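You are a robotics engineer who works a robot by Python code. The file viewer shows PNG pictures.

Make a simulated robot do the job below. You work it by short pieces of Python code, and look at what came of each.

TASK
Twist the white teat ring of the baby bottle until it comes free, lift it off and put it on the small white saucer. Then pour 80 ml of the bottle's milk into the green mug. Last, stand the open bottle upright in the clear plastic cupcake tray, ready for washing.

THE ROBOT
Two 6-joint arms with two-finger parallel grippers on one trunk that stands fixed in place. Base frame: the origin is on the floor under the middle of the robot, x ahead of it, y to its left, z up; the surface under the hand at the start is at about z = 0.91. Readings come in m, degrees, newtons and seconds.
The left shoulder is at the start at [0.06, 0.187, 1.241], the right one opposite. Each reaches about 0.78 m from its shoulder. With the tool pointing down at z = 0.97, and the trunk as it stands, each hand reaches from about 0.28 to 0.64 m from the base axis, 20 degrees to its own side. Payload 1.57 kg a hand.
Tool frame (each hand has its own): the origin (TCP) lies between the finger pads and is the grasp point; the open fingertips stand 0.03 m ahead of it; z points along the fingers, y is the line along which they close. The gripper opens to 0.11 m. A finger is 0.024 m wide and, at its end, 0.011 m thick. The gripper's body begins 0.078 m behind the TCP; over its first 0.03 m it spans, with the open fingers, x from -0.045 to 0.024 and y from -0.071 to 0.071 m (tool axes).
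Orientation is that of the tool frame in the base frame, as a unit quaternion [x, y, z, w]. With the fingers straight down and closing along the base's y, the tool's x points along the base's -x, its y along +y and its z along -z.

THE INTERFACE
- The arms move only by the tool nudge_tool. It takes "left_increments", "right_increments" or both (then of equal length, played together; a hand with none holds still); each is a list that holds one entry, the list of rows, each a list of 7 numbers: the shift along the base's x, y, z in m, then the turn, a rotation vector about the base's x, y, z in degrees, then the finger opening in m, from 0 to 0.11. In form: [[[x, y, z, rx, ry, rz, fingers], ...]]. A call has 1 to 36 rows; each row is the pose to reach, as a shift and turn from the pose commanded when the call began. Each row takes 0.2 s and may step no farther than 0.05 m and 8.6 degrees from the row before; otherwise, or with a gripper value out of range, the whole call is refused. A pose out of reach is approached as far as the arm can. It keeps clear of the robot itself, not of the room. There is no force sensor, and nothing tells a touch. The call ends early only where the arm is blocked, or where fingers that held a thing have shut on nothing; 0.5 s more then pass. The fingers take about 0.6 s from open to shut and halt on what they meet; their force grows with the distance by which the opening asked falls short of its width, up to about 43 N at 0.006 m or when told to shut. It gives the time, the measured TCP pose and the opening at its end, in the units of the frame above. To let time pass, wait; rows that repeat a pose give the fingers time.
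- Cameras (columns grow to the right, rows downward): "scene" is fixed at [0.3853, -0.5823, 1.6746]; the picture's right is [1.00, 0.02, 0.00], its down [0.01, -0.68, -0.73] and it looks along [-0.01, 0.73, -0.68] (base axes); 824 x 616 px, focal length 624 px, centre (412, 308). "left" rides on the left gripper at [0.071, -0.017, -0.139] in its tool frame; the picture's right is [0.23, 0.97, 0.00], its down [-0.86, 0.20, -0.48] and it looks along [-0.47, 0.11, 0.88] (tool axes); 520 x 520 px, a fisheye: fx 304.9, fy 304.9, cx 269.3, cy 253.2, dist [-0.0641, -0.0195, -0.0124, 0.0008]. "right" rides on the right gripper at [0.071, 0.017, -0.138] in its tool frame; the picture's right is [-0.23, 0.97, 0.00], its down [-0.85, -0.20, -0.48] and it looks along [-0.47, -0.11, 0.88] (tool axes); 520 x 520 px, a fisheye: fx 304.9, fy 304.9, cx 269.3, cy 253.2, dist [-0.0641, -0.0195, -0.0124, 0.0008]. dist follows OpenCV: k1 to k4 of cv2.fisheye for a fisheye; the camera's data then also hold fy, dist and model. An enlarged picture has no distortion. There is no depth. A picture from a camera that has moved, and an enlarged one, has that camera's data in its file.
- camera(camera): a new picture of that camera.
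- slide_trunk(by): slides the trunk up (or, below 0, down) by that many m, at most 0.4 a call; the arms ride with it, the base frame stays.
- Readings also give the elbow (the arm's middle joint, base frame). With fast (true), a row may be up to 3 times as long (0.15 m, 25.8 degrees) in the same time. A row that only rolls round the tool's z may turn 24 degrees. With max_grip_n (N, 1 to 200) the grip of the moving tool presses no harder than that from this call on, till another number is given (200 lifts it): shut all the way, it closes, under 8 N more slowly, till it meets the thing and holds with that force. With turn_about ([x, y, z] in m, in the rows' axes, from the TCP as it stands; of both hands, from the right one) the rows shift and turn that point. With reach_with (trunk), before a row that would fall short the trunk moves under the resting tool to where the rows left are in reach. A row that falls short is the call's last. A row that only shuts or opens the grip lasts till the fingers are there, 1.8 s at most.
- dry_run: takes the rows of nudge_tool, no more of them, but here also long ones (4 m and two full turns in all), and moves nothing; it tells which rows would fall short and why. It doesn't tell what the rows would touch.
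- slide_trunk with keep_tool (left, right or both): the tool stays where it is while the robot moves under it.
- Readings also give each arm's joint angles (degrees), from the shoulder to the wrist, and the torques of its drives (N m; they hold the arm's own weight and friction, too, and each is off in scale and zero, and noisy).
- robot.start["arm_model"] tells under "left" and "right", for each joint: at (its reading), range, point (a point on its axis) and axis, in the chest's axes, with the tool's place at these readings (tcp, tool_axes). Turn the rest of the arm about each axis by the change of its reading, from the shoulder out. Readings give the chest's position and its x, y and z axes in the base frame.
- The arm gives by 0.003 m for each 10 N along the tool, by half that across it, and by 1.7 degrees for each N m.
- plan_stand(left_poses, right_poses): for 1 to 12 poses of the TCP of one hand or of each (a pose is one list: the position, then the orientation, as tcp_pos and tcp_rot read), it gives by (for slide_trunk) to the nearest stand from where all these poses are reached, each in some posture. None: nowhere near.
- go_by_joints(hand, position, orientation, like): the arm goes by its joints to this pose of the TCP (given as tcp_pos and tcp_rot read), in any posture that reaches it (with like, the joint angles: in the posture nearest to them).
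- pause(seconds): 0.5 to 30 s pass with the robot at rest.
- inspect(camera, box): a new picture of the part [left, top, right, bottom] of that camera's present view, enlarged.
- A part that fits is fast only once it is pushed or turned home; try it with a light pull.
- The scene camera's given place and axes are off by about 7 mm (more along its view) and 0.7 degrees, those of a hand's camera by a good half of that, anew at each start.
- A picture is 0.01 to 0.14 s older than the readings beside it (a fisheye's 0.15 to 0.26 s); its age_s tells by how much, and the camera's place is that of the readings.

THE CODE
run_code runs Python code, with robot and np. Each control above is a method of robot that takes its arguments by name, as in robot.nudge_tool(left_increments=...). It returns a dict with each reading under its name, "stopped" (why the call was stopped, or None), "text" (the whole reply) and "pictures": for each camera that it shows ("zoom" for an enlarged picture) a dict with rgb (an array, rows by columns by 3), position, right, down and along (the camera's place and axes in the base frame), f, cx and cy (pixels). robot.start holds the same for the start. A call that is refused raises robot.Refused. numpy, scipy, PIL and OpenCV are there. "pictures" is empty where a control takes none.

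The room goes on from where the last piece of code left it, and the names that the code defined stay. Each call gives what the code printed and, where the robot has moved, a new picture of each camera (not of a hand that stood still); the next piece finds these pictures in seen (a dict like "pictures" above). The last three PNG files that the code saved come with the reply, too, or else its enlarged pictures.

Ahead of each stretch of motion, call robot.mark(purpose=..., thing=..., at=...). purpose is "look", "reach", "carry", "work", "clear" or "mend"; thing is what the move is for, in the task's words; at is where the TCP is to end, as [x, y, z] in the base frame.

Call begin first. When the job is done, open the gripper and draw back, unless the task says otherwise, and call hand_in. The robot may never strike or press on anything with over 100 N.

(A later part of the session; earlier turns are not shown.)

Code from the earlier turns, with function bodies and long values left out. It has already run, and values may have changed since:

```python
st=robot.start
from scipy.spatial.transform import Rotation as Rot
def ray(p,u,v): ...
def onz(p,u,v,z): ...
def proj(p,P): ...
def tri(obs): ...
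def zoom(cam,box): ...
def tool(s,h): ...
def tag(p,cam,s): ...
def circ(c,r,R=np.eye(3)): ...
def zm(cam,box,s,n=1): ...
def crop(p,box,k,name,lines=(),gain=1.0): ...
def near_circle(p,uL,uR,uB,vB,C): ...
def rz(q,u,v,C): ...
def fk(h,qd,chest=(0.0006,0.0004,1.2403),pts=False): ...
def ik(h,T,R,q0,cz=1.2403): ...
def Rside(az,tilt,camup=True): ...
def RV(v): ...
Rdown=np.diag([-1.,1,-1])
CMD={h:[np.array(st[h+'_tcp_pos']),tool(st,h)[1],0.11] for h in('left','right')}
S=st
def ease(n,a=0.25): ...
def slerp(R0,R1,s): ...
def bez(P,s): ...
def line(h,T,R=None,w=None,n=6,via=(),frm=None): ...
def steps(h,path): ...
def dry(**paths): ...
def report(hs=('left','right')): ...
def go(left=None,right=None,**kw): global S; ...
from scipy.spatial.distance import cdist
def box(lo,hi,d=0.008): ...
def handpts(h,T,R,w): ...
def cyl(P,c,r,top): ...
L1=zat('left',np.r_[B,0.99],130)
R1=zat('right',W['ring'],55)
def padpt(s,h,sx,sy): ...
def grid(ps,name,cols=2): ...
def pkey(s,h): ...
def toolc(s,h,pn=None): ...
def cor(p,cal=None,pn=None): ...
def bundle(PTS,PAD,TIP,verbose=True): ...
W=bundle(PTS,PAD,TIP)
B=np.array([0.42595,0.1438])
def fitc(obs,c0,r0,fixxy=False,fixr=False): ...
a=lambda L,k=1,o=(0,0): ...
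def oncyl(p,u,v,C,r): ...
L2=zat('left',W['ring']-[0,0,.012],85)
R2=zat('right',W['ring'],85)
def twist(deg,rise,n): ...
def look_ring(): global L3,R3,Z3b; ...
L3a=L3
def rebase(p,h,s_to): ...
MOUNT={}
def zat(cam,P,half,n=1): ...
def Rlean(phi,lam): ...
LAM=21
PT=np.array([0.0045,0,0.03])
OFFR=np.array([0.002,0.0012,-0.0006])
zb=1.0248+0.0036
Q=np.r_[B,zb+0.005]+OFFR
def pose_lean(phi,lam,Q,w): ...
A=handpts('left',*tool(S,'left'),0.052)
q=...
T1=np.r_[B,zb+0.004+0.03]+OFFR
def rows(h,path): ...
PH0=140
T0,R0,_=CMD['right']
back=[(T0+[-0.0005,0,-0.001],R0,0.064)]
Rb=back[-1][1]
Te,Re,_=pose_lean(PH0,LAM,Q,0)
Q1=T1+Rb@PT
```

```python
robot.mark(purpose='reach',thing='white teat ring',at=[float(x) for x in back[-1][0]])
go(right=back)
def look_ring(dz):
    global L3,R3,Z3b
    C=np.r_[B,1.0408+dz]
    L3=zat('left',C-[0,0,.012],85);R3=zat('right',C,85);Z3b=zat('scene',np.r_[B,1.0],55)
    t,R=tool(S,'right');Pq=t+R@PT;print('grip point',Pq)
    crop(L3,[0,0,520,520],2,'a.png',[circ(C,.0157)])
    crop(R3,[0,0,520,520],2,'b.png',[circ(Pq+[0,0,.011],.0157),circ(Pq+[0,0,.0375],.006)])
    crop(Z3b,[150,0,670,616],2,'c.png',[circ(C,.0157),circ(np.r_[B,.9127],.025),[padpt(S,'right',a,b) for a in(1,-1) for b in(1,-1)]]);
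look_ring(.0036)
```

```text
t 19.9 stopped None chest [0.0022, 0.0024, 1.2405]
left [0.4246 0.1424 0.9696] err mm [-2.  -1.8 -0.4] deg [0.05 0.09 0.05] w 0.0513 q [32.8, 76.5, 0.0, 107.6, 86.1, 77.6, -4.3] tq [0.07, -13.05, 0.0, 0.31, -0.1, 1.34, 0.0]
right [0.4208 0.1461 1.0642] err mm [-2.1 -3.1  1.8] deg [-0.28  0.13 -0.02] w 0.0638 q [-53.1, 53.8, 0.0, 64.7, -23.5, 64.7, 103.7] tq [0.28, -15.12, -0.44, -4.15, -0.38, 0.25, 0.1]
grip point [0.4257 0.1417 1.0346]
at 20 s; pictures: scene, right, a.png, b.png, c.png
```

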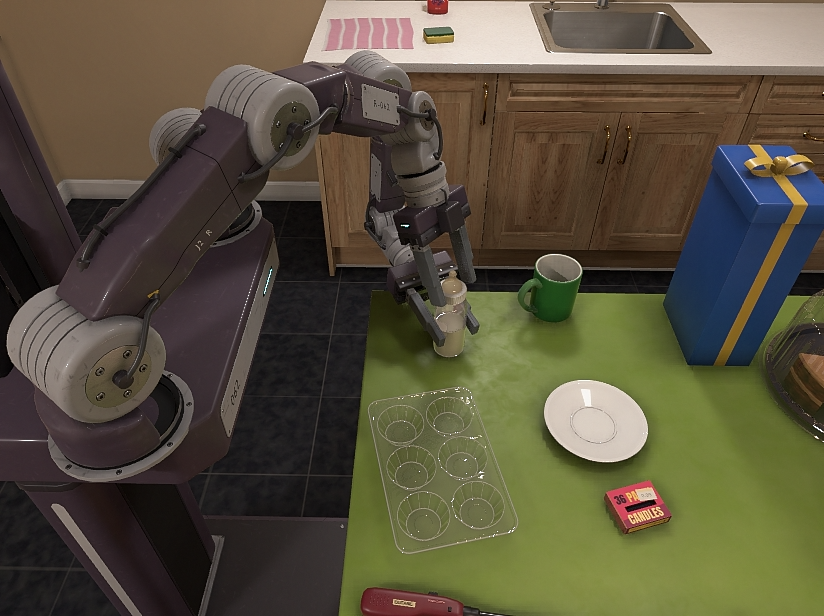

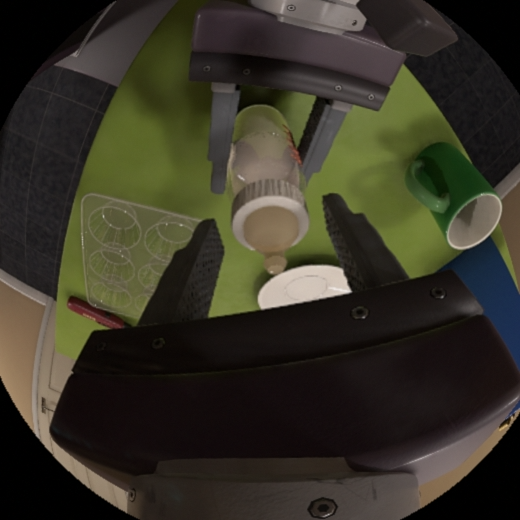

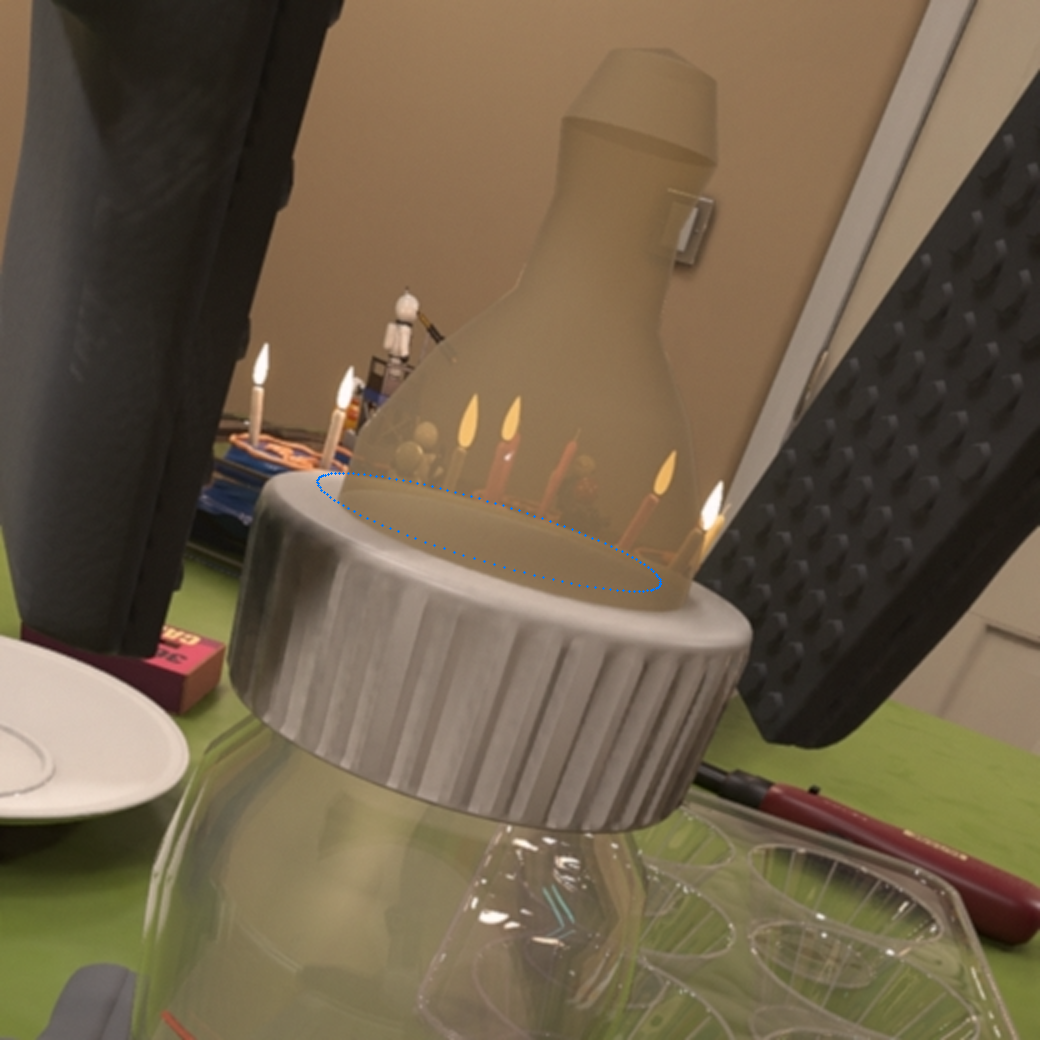

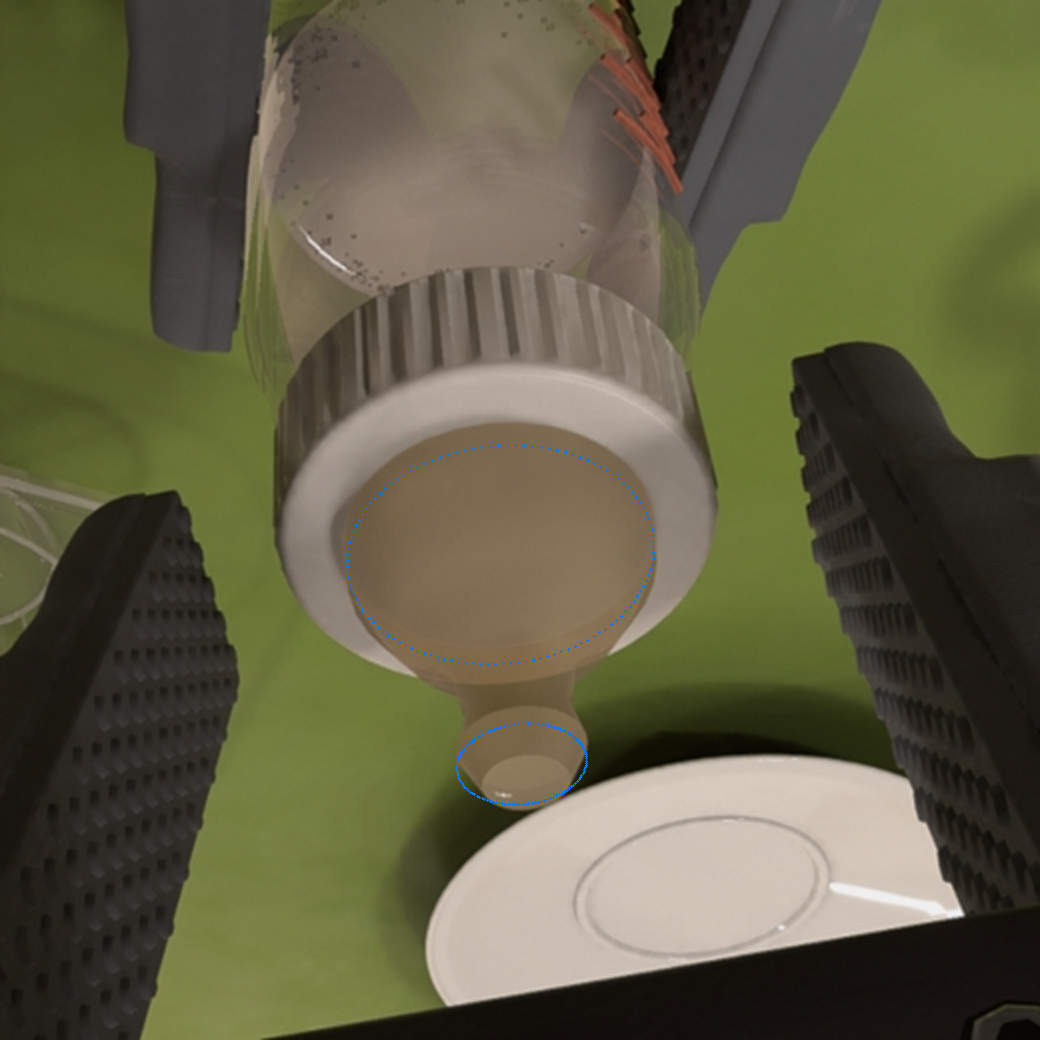

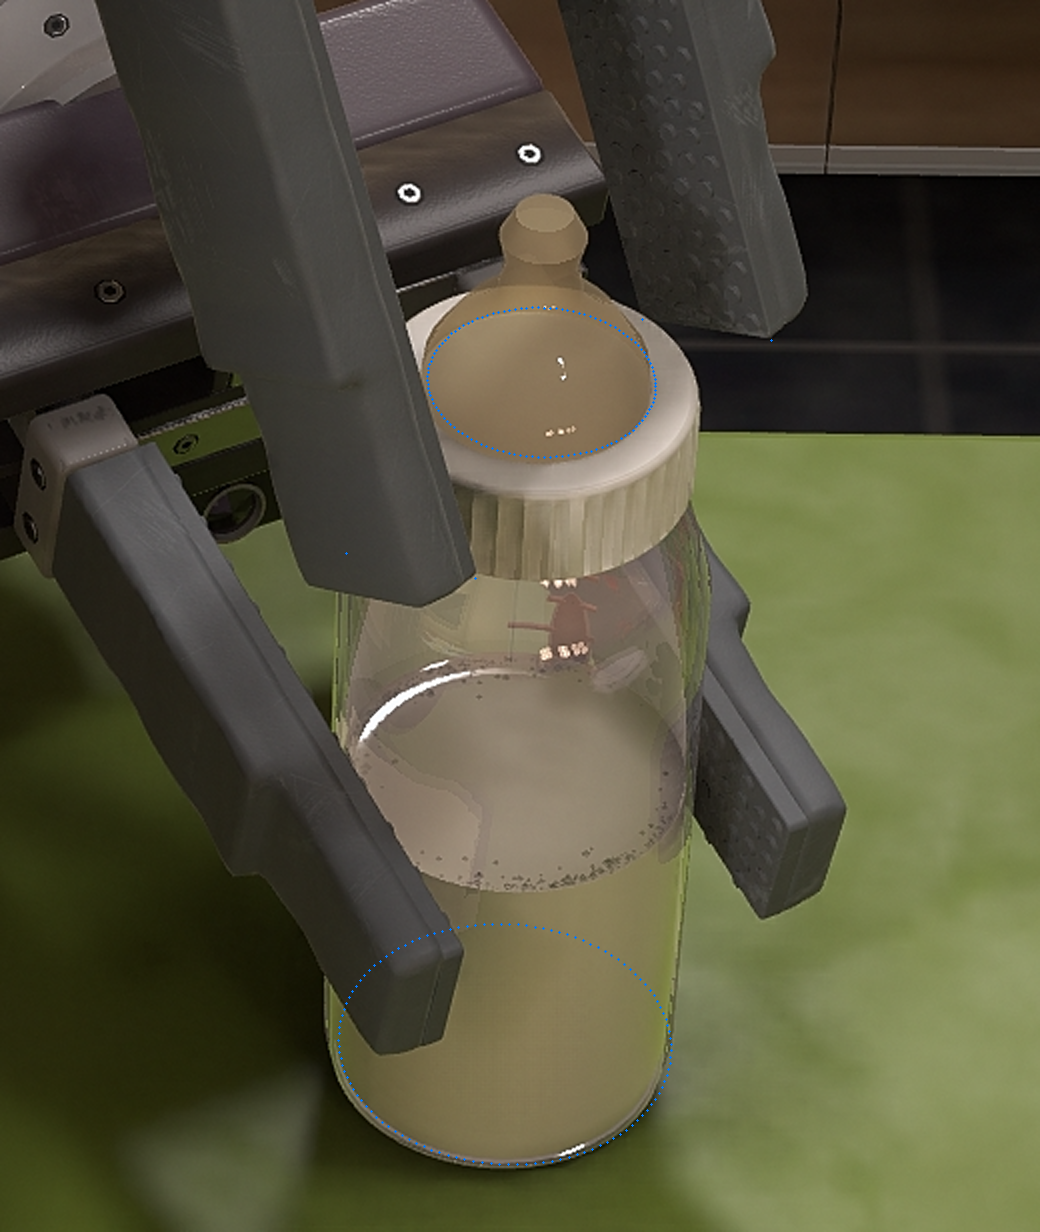

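```python
Q=Q+[-0.0005,0.0004,-0.0015]
robot.mark(purpose='reach',thing='white teat ring',at=[float(x) for x in pose_lean(PH0,LAM,Q,0)[0]])
go(right=[pose_lean(PH0,LAM,Q,0.056),pose_lean(PH0,LAM,Q,0.0)],max_grip_n=35)
p=[pose_lean(PH0+135*s,LAM,Q+[0,0,0.005*s],0.0) for s in ease(20,0.2)]
robot.mark(purpose='work',thing='white teat ring',at=[float(x) for x in p[-1][0]])
go(right=p)
look_ring(.0052)
```

```text
t 21.2 stopped None chest [0.0023, 0.0024, 1.2405]
left [0.4247 0.1424 0.9696] err mm [-1.8 -1.8 -0.4] deg [-0.03  0.14 -0.01] w 0.0513 q [32.8, 76.5, 0.0, 107.6, 86.1, 77.6, -4.2] tq [0.12, -11.82, -0.36, -0.07, -0.08, 1.51, -0.05]
right [0.4197 0.1461 1.0631] err mm [-2.7 -3.5  2.2] deg [-0.51 -0.17 -0.06] w 0.0436 q [-53.2, 54.1, 0.0, 64.5, -23.7, 64.9, 104.0] tq [-0.08, -15.7, -0.35, -3.86, -0.53, 0.1, 0.16]
t 25.5 stopped None chest [0.0026, 0.002, 1.2405]
left [0.4247 0.1425 0.9696] err mm [-1.8 -1.7 -0.4] deg [0.05 0.09 0.05] w 0.0513 q [32.9, 76.5, 0.0, 107.6, 86.1, 77.6, -4.3] tq [-0.19, -12.77, -0.35, 0.0, -0.07, 1.39, -0.01]
right [0.426  0.1376 1.0669] err mm [-2.  -1.3  1. ] deg [ 0.02  0.13 -0.36] w 0.0436 q [-32.4, 43.8, 0.0, 84.2, 26.7, 45.1, -80.1] tq [0.36, -13.83, -0.43, -3.91, 0.42, 0.04, 0.11]
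grip point [0.4254 0.1441 1.0373]
at 26 s; pictures: scene, right, a.png, b.png, c.png
```

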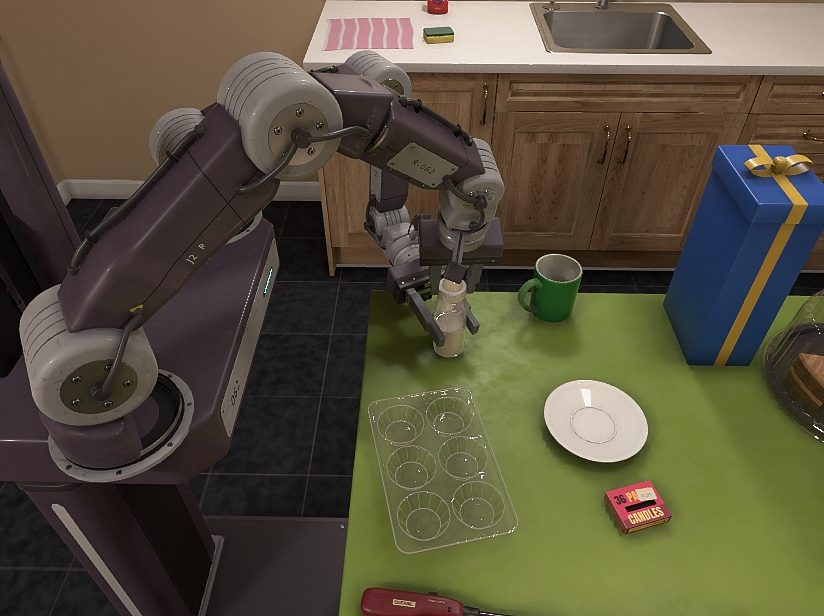

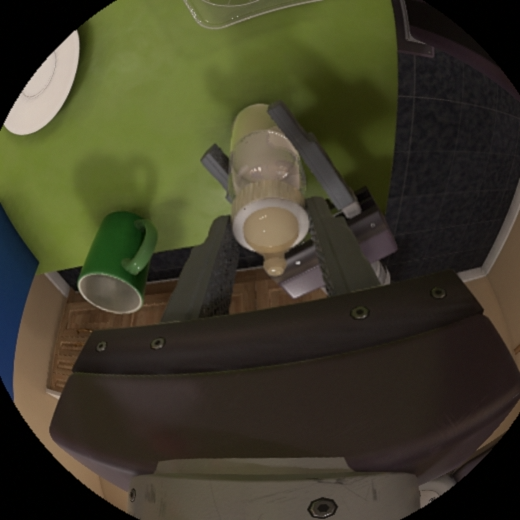

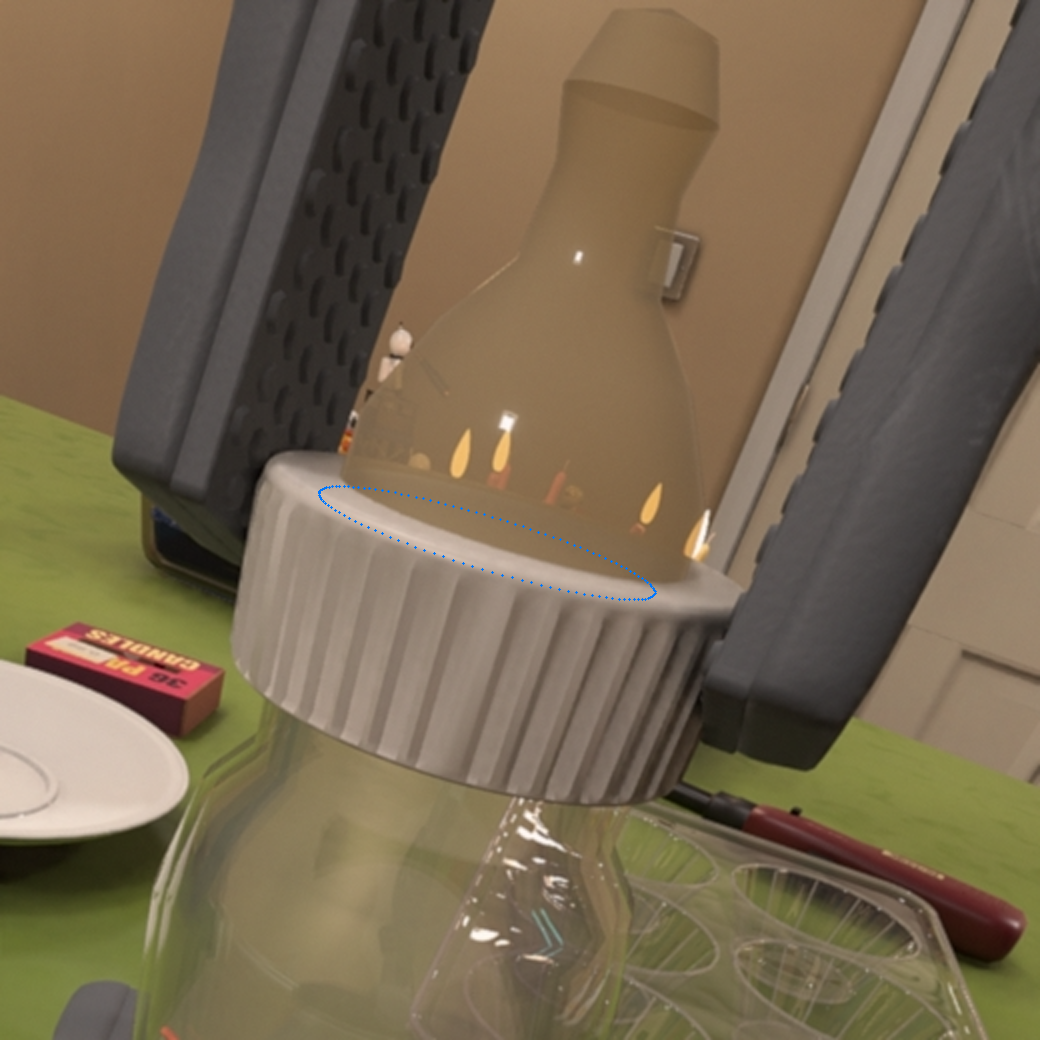

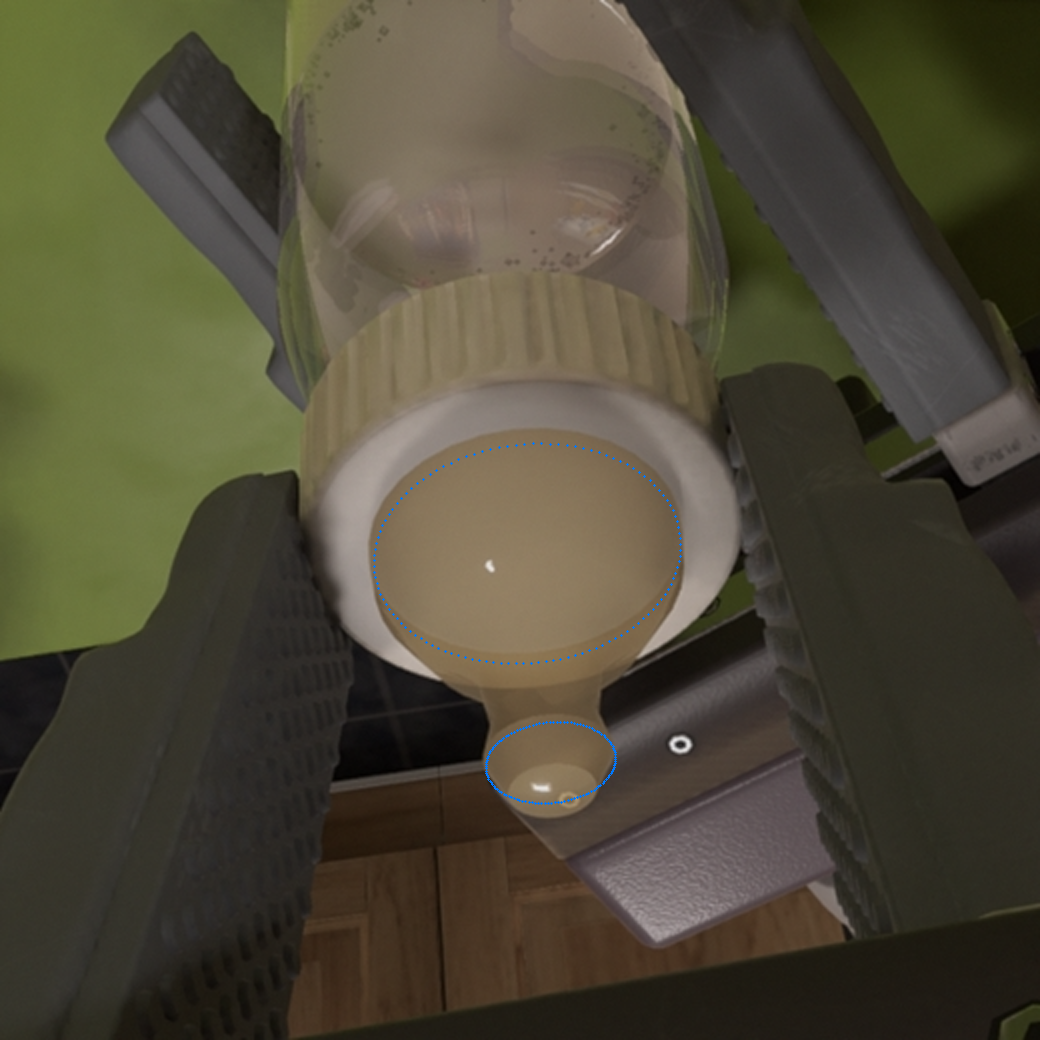

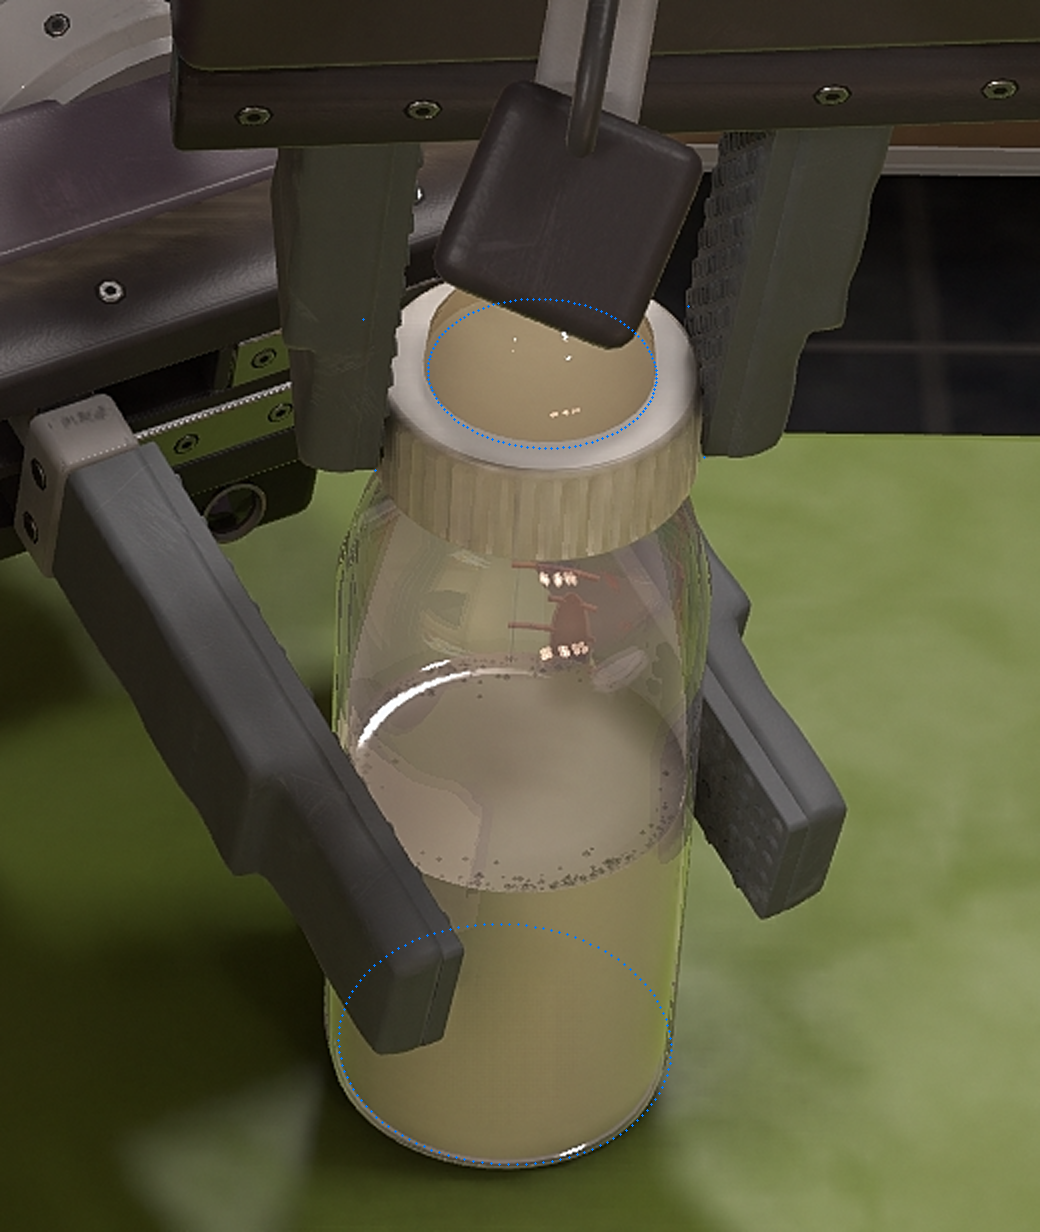

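```python
Q2=Q+[0,0,0.005]
QS=np.r_[W['sauc'][:2]+[0.001,0.0015],0.917+0.0055+0.012]
lift=[pose_lean(275,LAM,Q2+[0,0,0.022*s],0.0) for s in(0.15,0.45,0.8,1)]
Q3=Q2+[0,0,0.022]
carry=[pose_lean(275+(197-275)*min(1,s*1.25),LAM,bez([Q3,Q3+[0.03,-0.025,0.05],QS+[0,0,0.13],QS],s),0.0) for s in ease(17)]
dry(right=lift+carry+[pose_lean(197,LAM,QS-[0,0,.014],0)])
robot.mark(purpose='carry',thing='white teat ring',at=[float(x) for x in carry[-1][0]-[0,0,.012]])
go(right=lift)
if abs(S['left_tcp_pos'][2]-0.9696)<0.0015 and S['left_joint torques'][5]>0.8 and S['right_width']>0.04:
    go(right=carry)
    Zs=zat('scene',W['sauc']+[0,0,.02],52);Ls=zat('left',W['sauc']+[0,0,.02],44);Ln=zat('left',np.r_[B,1.02],75)
    t,R=tool(S,'right');Pq=t+R@PT;print(Pq)
    crop(Zs,[100,0,720,616],2,'a.png',[circ(W['sauc'],.0312),circ(Pq-[0,0,.0055],.0228)])
    crop(Ls,[0,0,520,520],2,'b.png');crop(Ln,[0,0,520,520],2,'c.png')
```

```text
right 22 (np.float64(0.0297), np.float64(7.65))
every row is in reach
t 26.6 stopped None chest [0.0025, 0.0019, 1.2405]
left [0.4247 0.1424 0.9696] err mm [-1.8 -1.8 -0.4] deg [ 0.04  0.11 -0.17] w 0.0513 q [32.9, 76.5, 0.0, 107.6, 86.0, 77.5, -4.3] tq [-0.18, -12.41, -0.32, 0.12, -0.1, 1.44, -0.05]
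right [0.4276 0.1351 1.0894] err mm [-0.4 -3.8  1.5] deg [-0.12  0.14 -0.44] w 0.0436 q [-32.3, 41.5, 0.0, 83.1, 25.2, 48.2, -78.0] tq [0.27, -13.77, -0.32, -4.26, 0.32, 0.07, 0.17]
t 30.3 stopped None chest [0.0034, 0.0018, 1.2397]
left [0.4247 0.1424 0.9696] err mm [-1.8 -1.8 -0.4] deg [0.05 0.09 0.05] w 0.0513 q [33.0, 76.5, 0.0, 107.7, 86.0, 77.6, -4.3] tq [-0.07, -12.72, -0.29, 0.32, -0.09, 1.52, 0.02]
right [ 0.6317 -0.0194  0.9648] err mm [ 0.2 -2.   0.7] deg [ 0.02 -0.21  0.08] w 0.0436 q [-16.3, 69.7, 0.0, 55.1, 0.3, 33.7, -1.0] tq [-0.3, -17.58, -0.42, -3.98, -0.08, -0.46, 0.18]
[ 0.6381 -0.0175  0.9352]
at 30 s; pictures: scene, right, a.png, b.png, c.png
```

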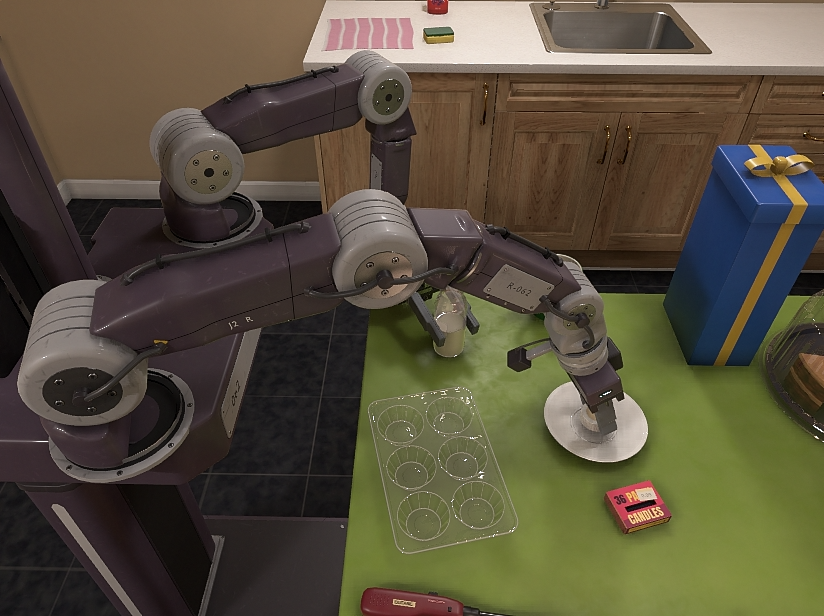

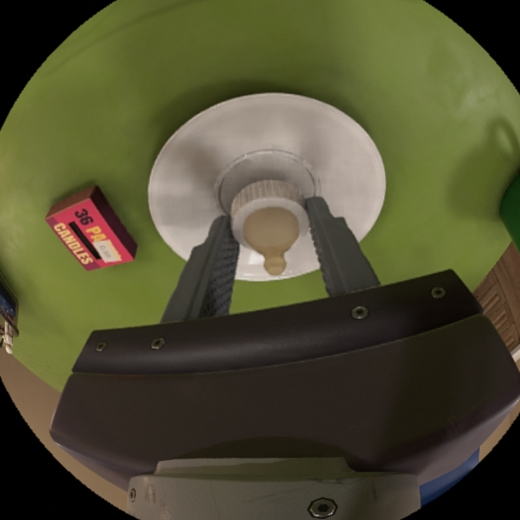

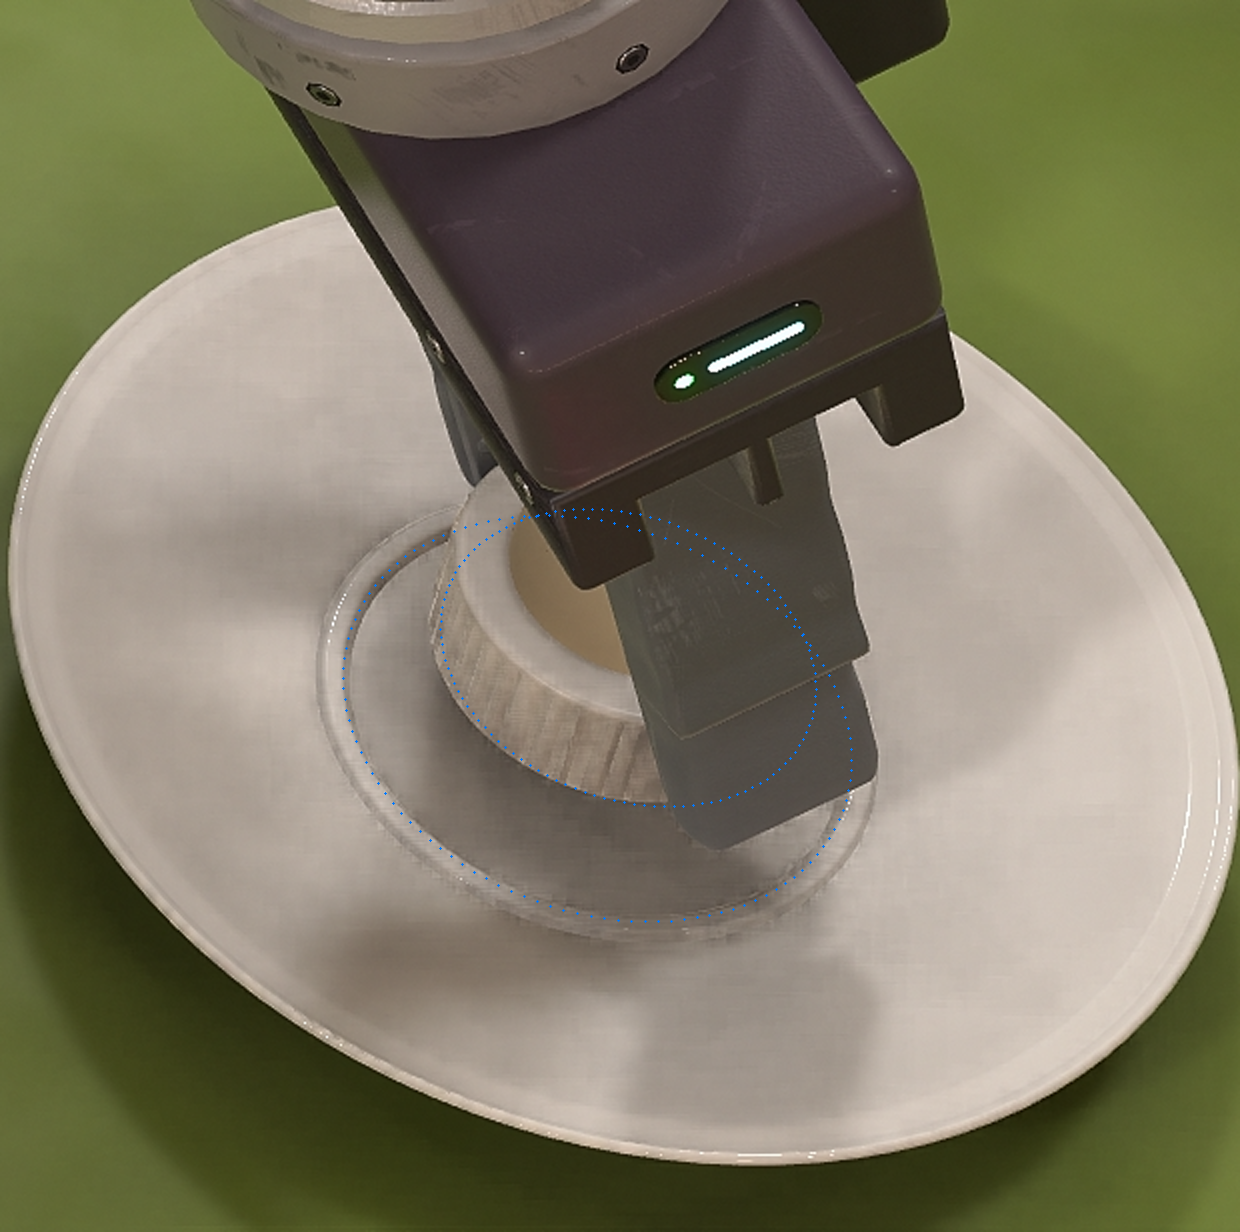

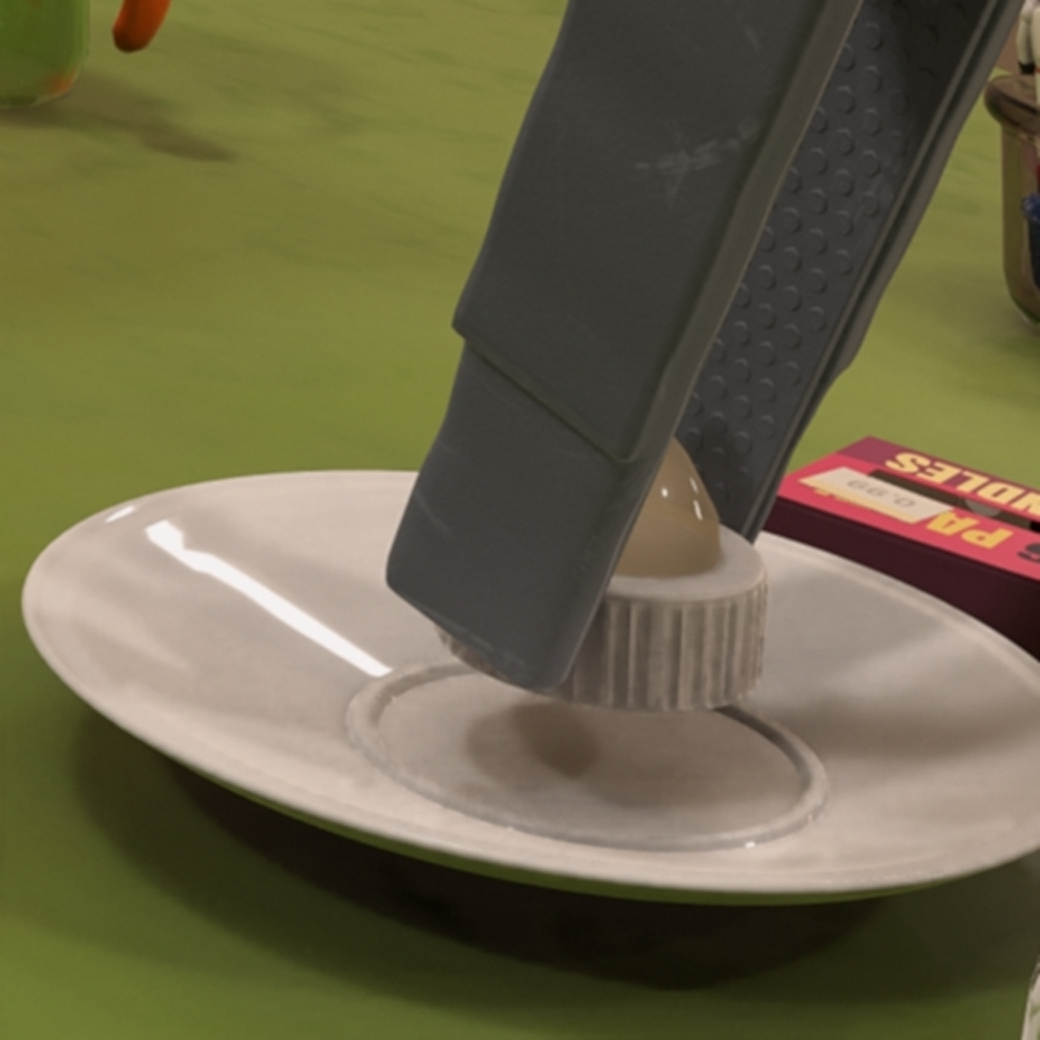

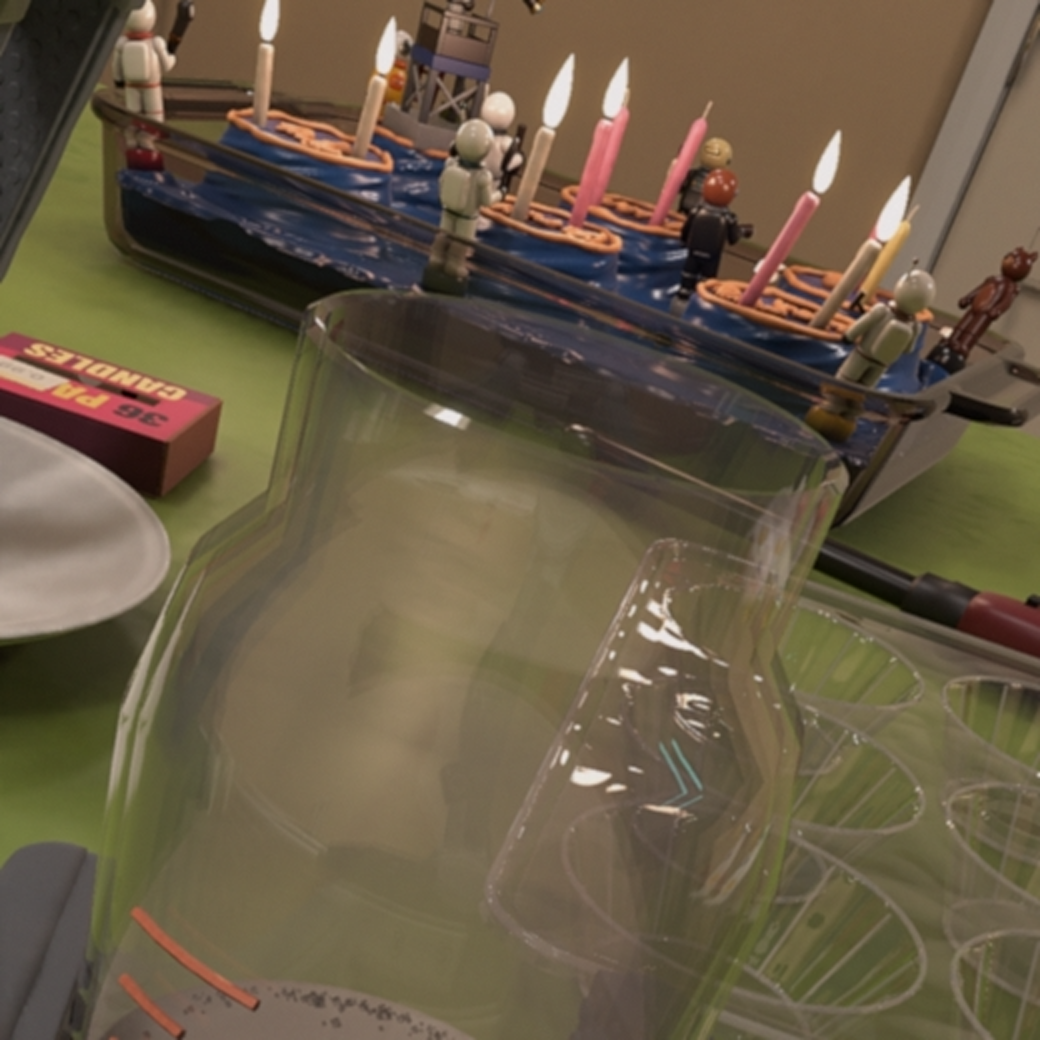

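```python
T=CMD['right'][0]+[-0.0005,0.0005,-0.0132]
robot.mark(purpose='carry',thing='white teat ring',at=[float(x) for x in T])
go(right=line('right',T,n=4))
Zs=zat('scene',W['sauc']+[0,0,.02],52);Ls=zat('left',W['sauc']+[0,0,.02],44)
crop(Zs,[100,0,720,616],2,'a.png',[circ(W['sauc'],.0312),circ(W['sauc']-[0,0,.0005],.0228)])
crop(Ls,[0,0,520,520],2,'b.png');
```

```text
t 31.4 stopped None chest [0.0033, 0.0019, 1.2397]
left [0.4247 0.1424 0.9696] err mm [-1.8 -1.8 -0.4] deg [0.05 0.09 0.05] w 0.0513 q [33.0, 76.5, 0.0, 107.7, 86.0, 77.6, -4.3] tq [-0.13, -12.08, -0.24, -0.22, -0.05, 1.58, -0.04]
right [ 0.6283 -0.0182  0.9528] err mm [-2.7 -1.3  1.9] deg [ 0.04 -0.32  0.07] w 0.0436 q [-16.5, 70.8, 0.0, 55.9, 0.2, 31.7, -0.8] tq [0.51, -16.78, -0.43, -4.11, 0.09, -0.15, 0.11]
at 31 s; pictures: scene, right, a.png, b.png
```

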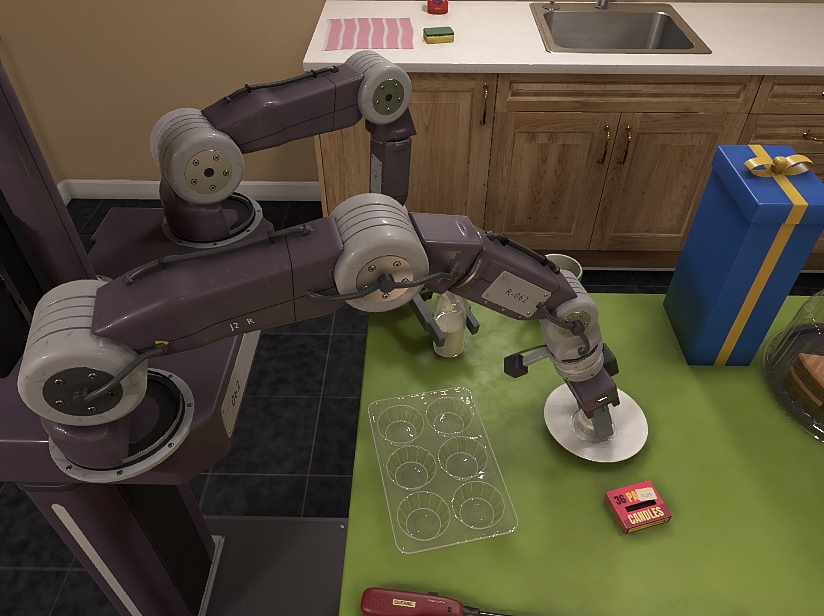

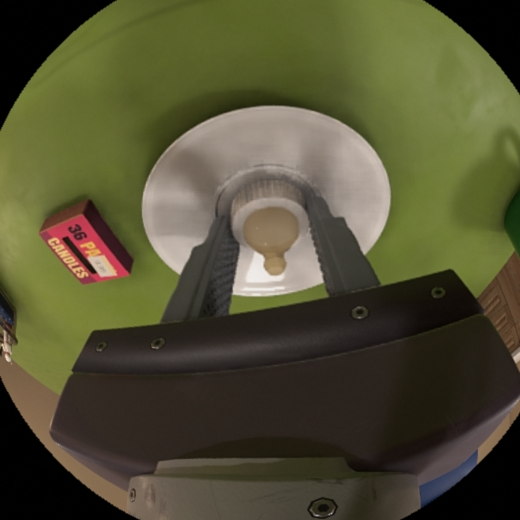

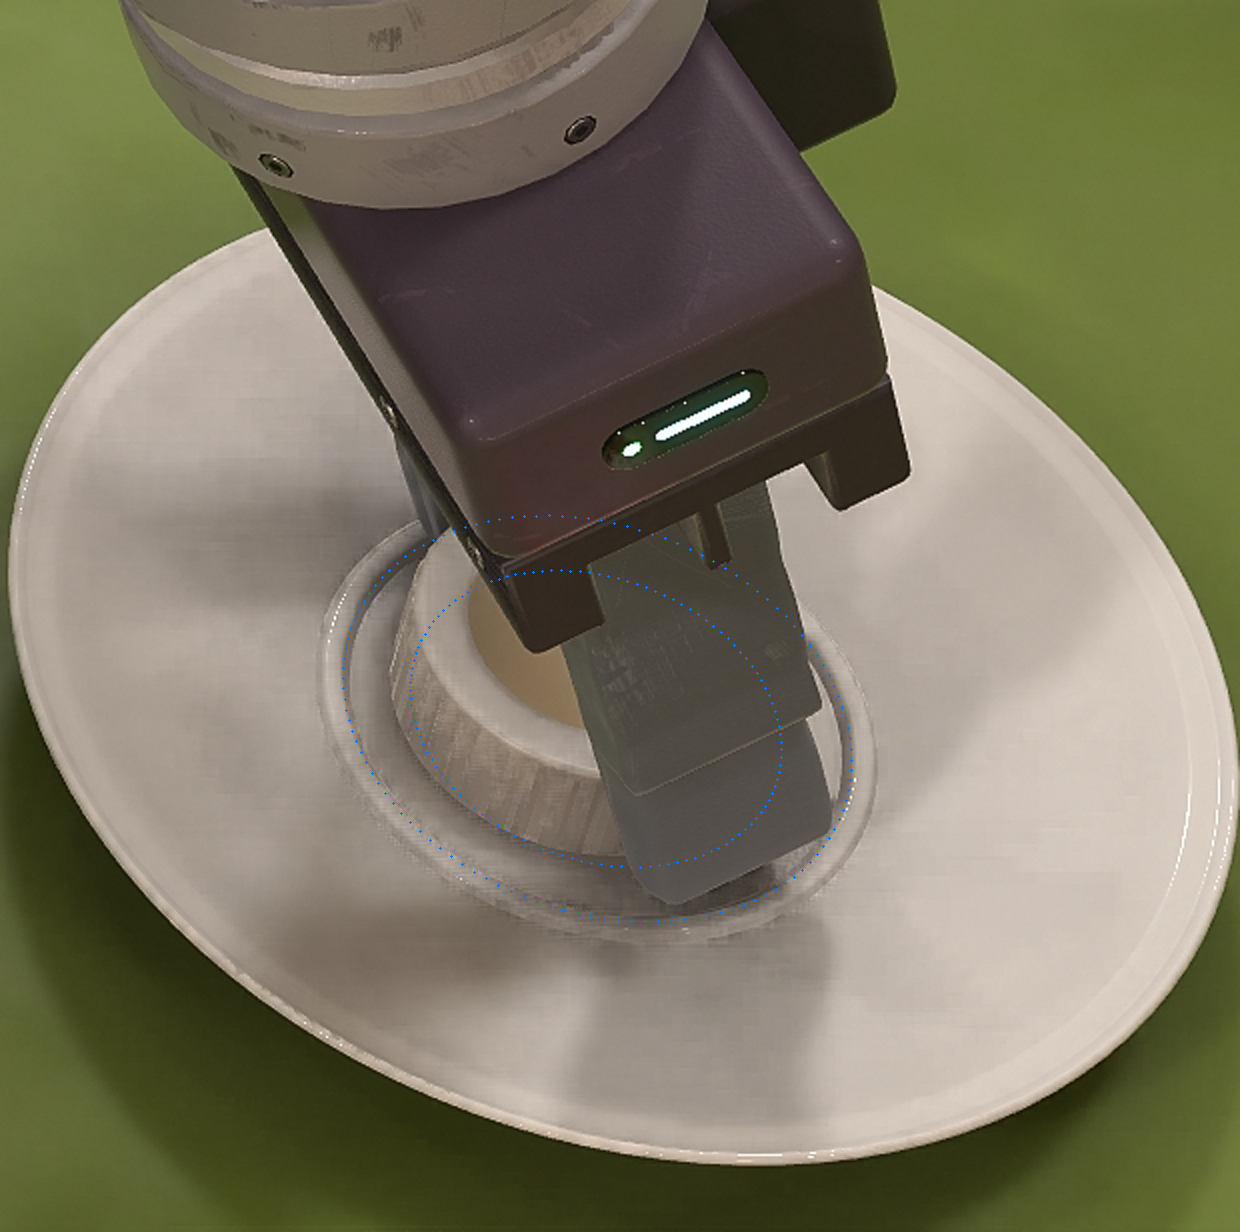

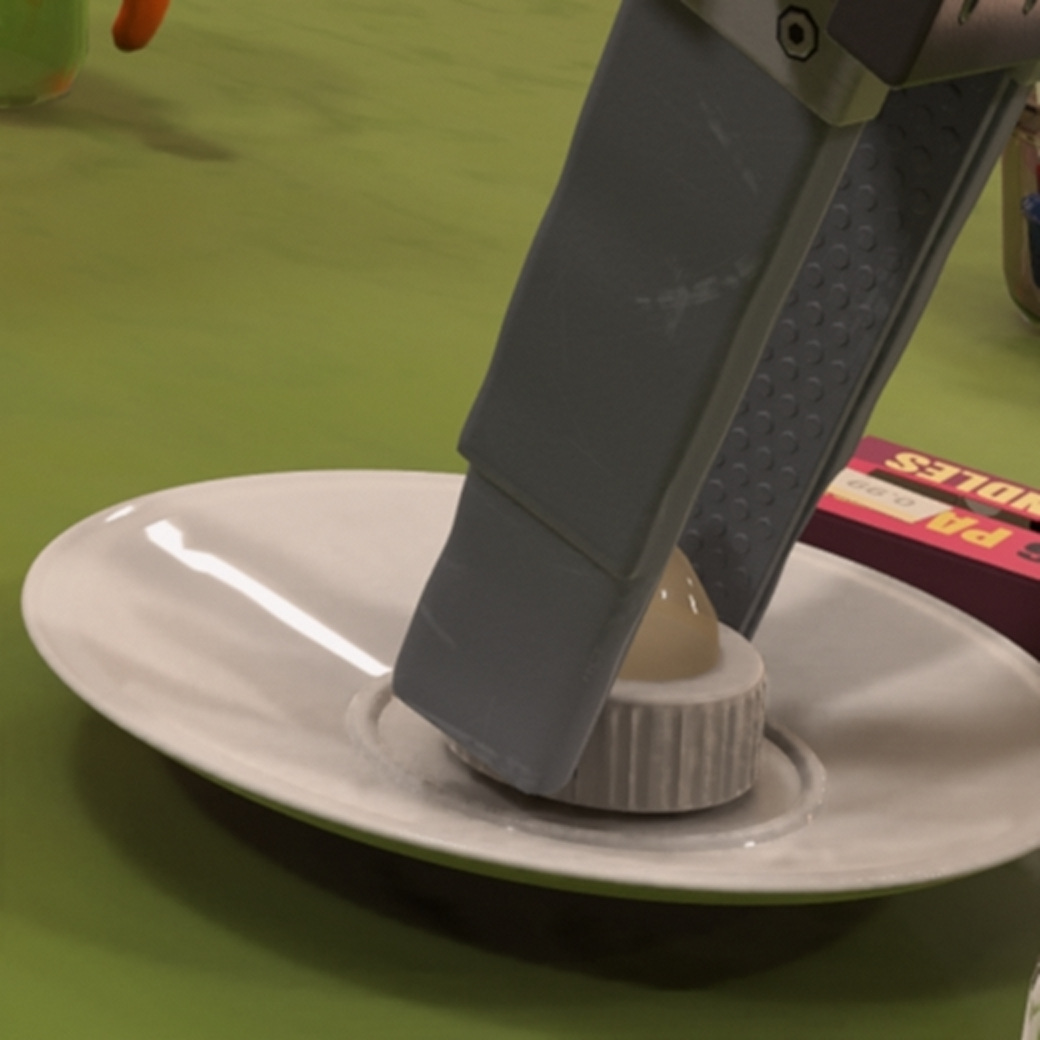

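```python
T0,R0,_=CMD['right']
Tp=np.array([0.37,-0.10,1.29]);Rp=Rlean(197,3)
p=[(T0,R0,0.055)]
for s in ease(15):
    p.append((bez([T0,T0+[-0.015,-0.004,0.17],Tp],s),slerp(R0,Rp,s),0.055+0.025*min(1,max(0,(s-0.03)*4))))
dry(right=p)
robot.mark(purpose='clear',thing='white teat ring',at=[float(x) for x in Tp])
go(right=p)
S4=S
Z4=zat('scene',np.r_[B,0.985],52,3);R4=zat('right',np.r_[B,0.985],44,3)
crop(Z4,[270,60,560,340],4,'a.png');crop(Z4,[270,290,560,570],4,'b.png');crop(R4,[0,0,520,520],2,'c.png');
```

```text
right 16 (np.float64(0.0468), np.float64(1.6))
every row is in reach
t 35.4 stopped None chest [0.0002, 0.0013, 1.2395]
left [0.4247 0.1421 0.9696] err mm [-1.8 -2.1 -0.4] deg [0.05 0.09 0.05] w 0.0513 q [32.9, 76.6, 0.0, 107.5, 86.0, 77.6, -4.1] tq [0.2, -13.1, -0.09, 0.04, -0.05, 1.52, -0.01]
right [ 0.368  -0.101   1.2938] err mm [-2.  -1.   3.8] deg [-0.02 -0.48 -0.21] w 0.0796 q [-15.6, 3.4, 0.0, 91.3, 0.0, 81.9, -1.2] tq [0.09, -6.94, -0.41, -4.47, 0.01, 0.11, 0.14]
at 35 s; pictures: scene, right, a.png, b.png, c.png
```

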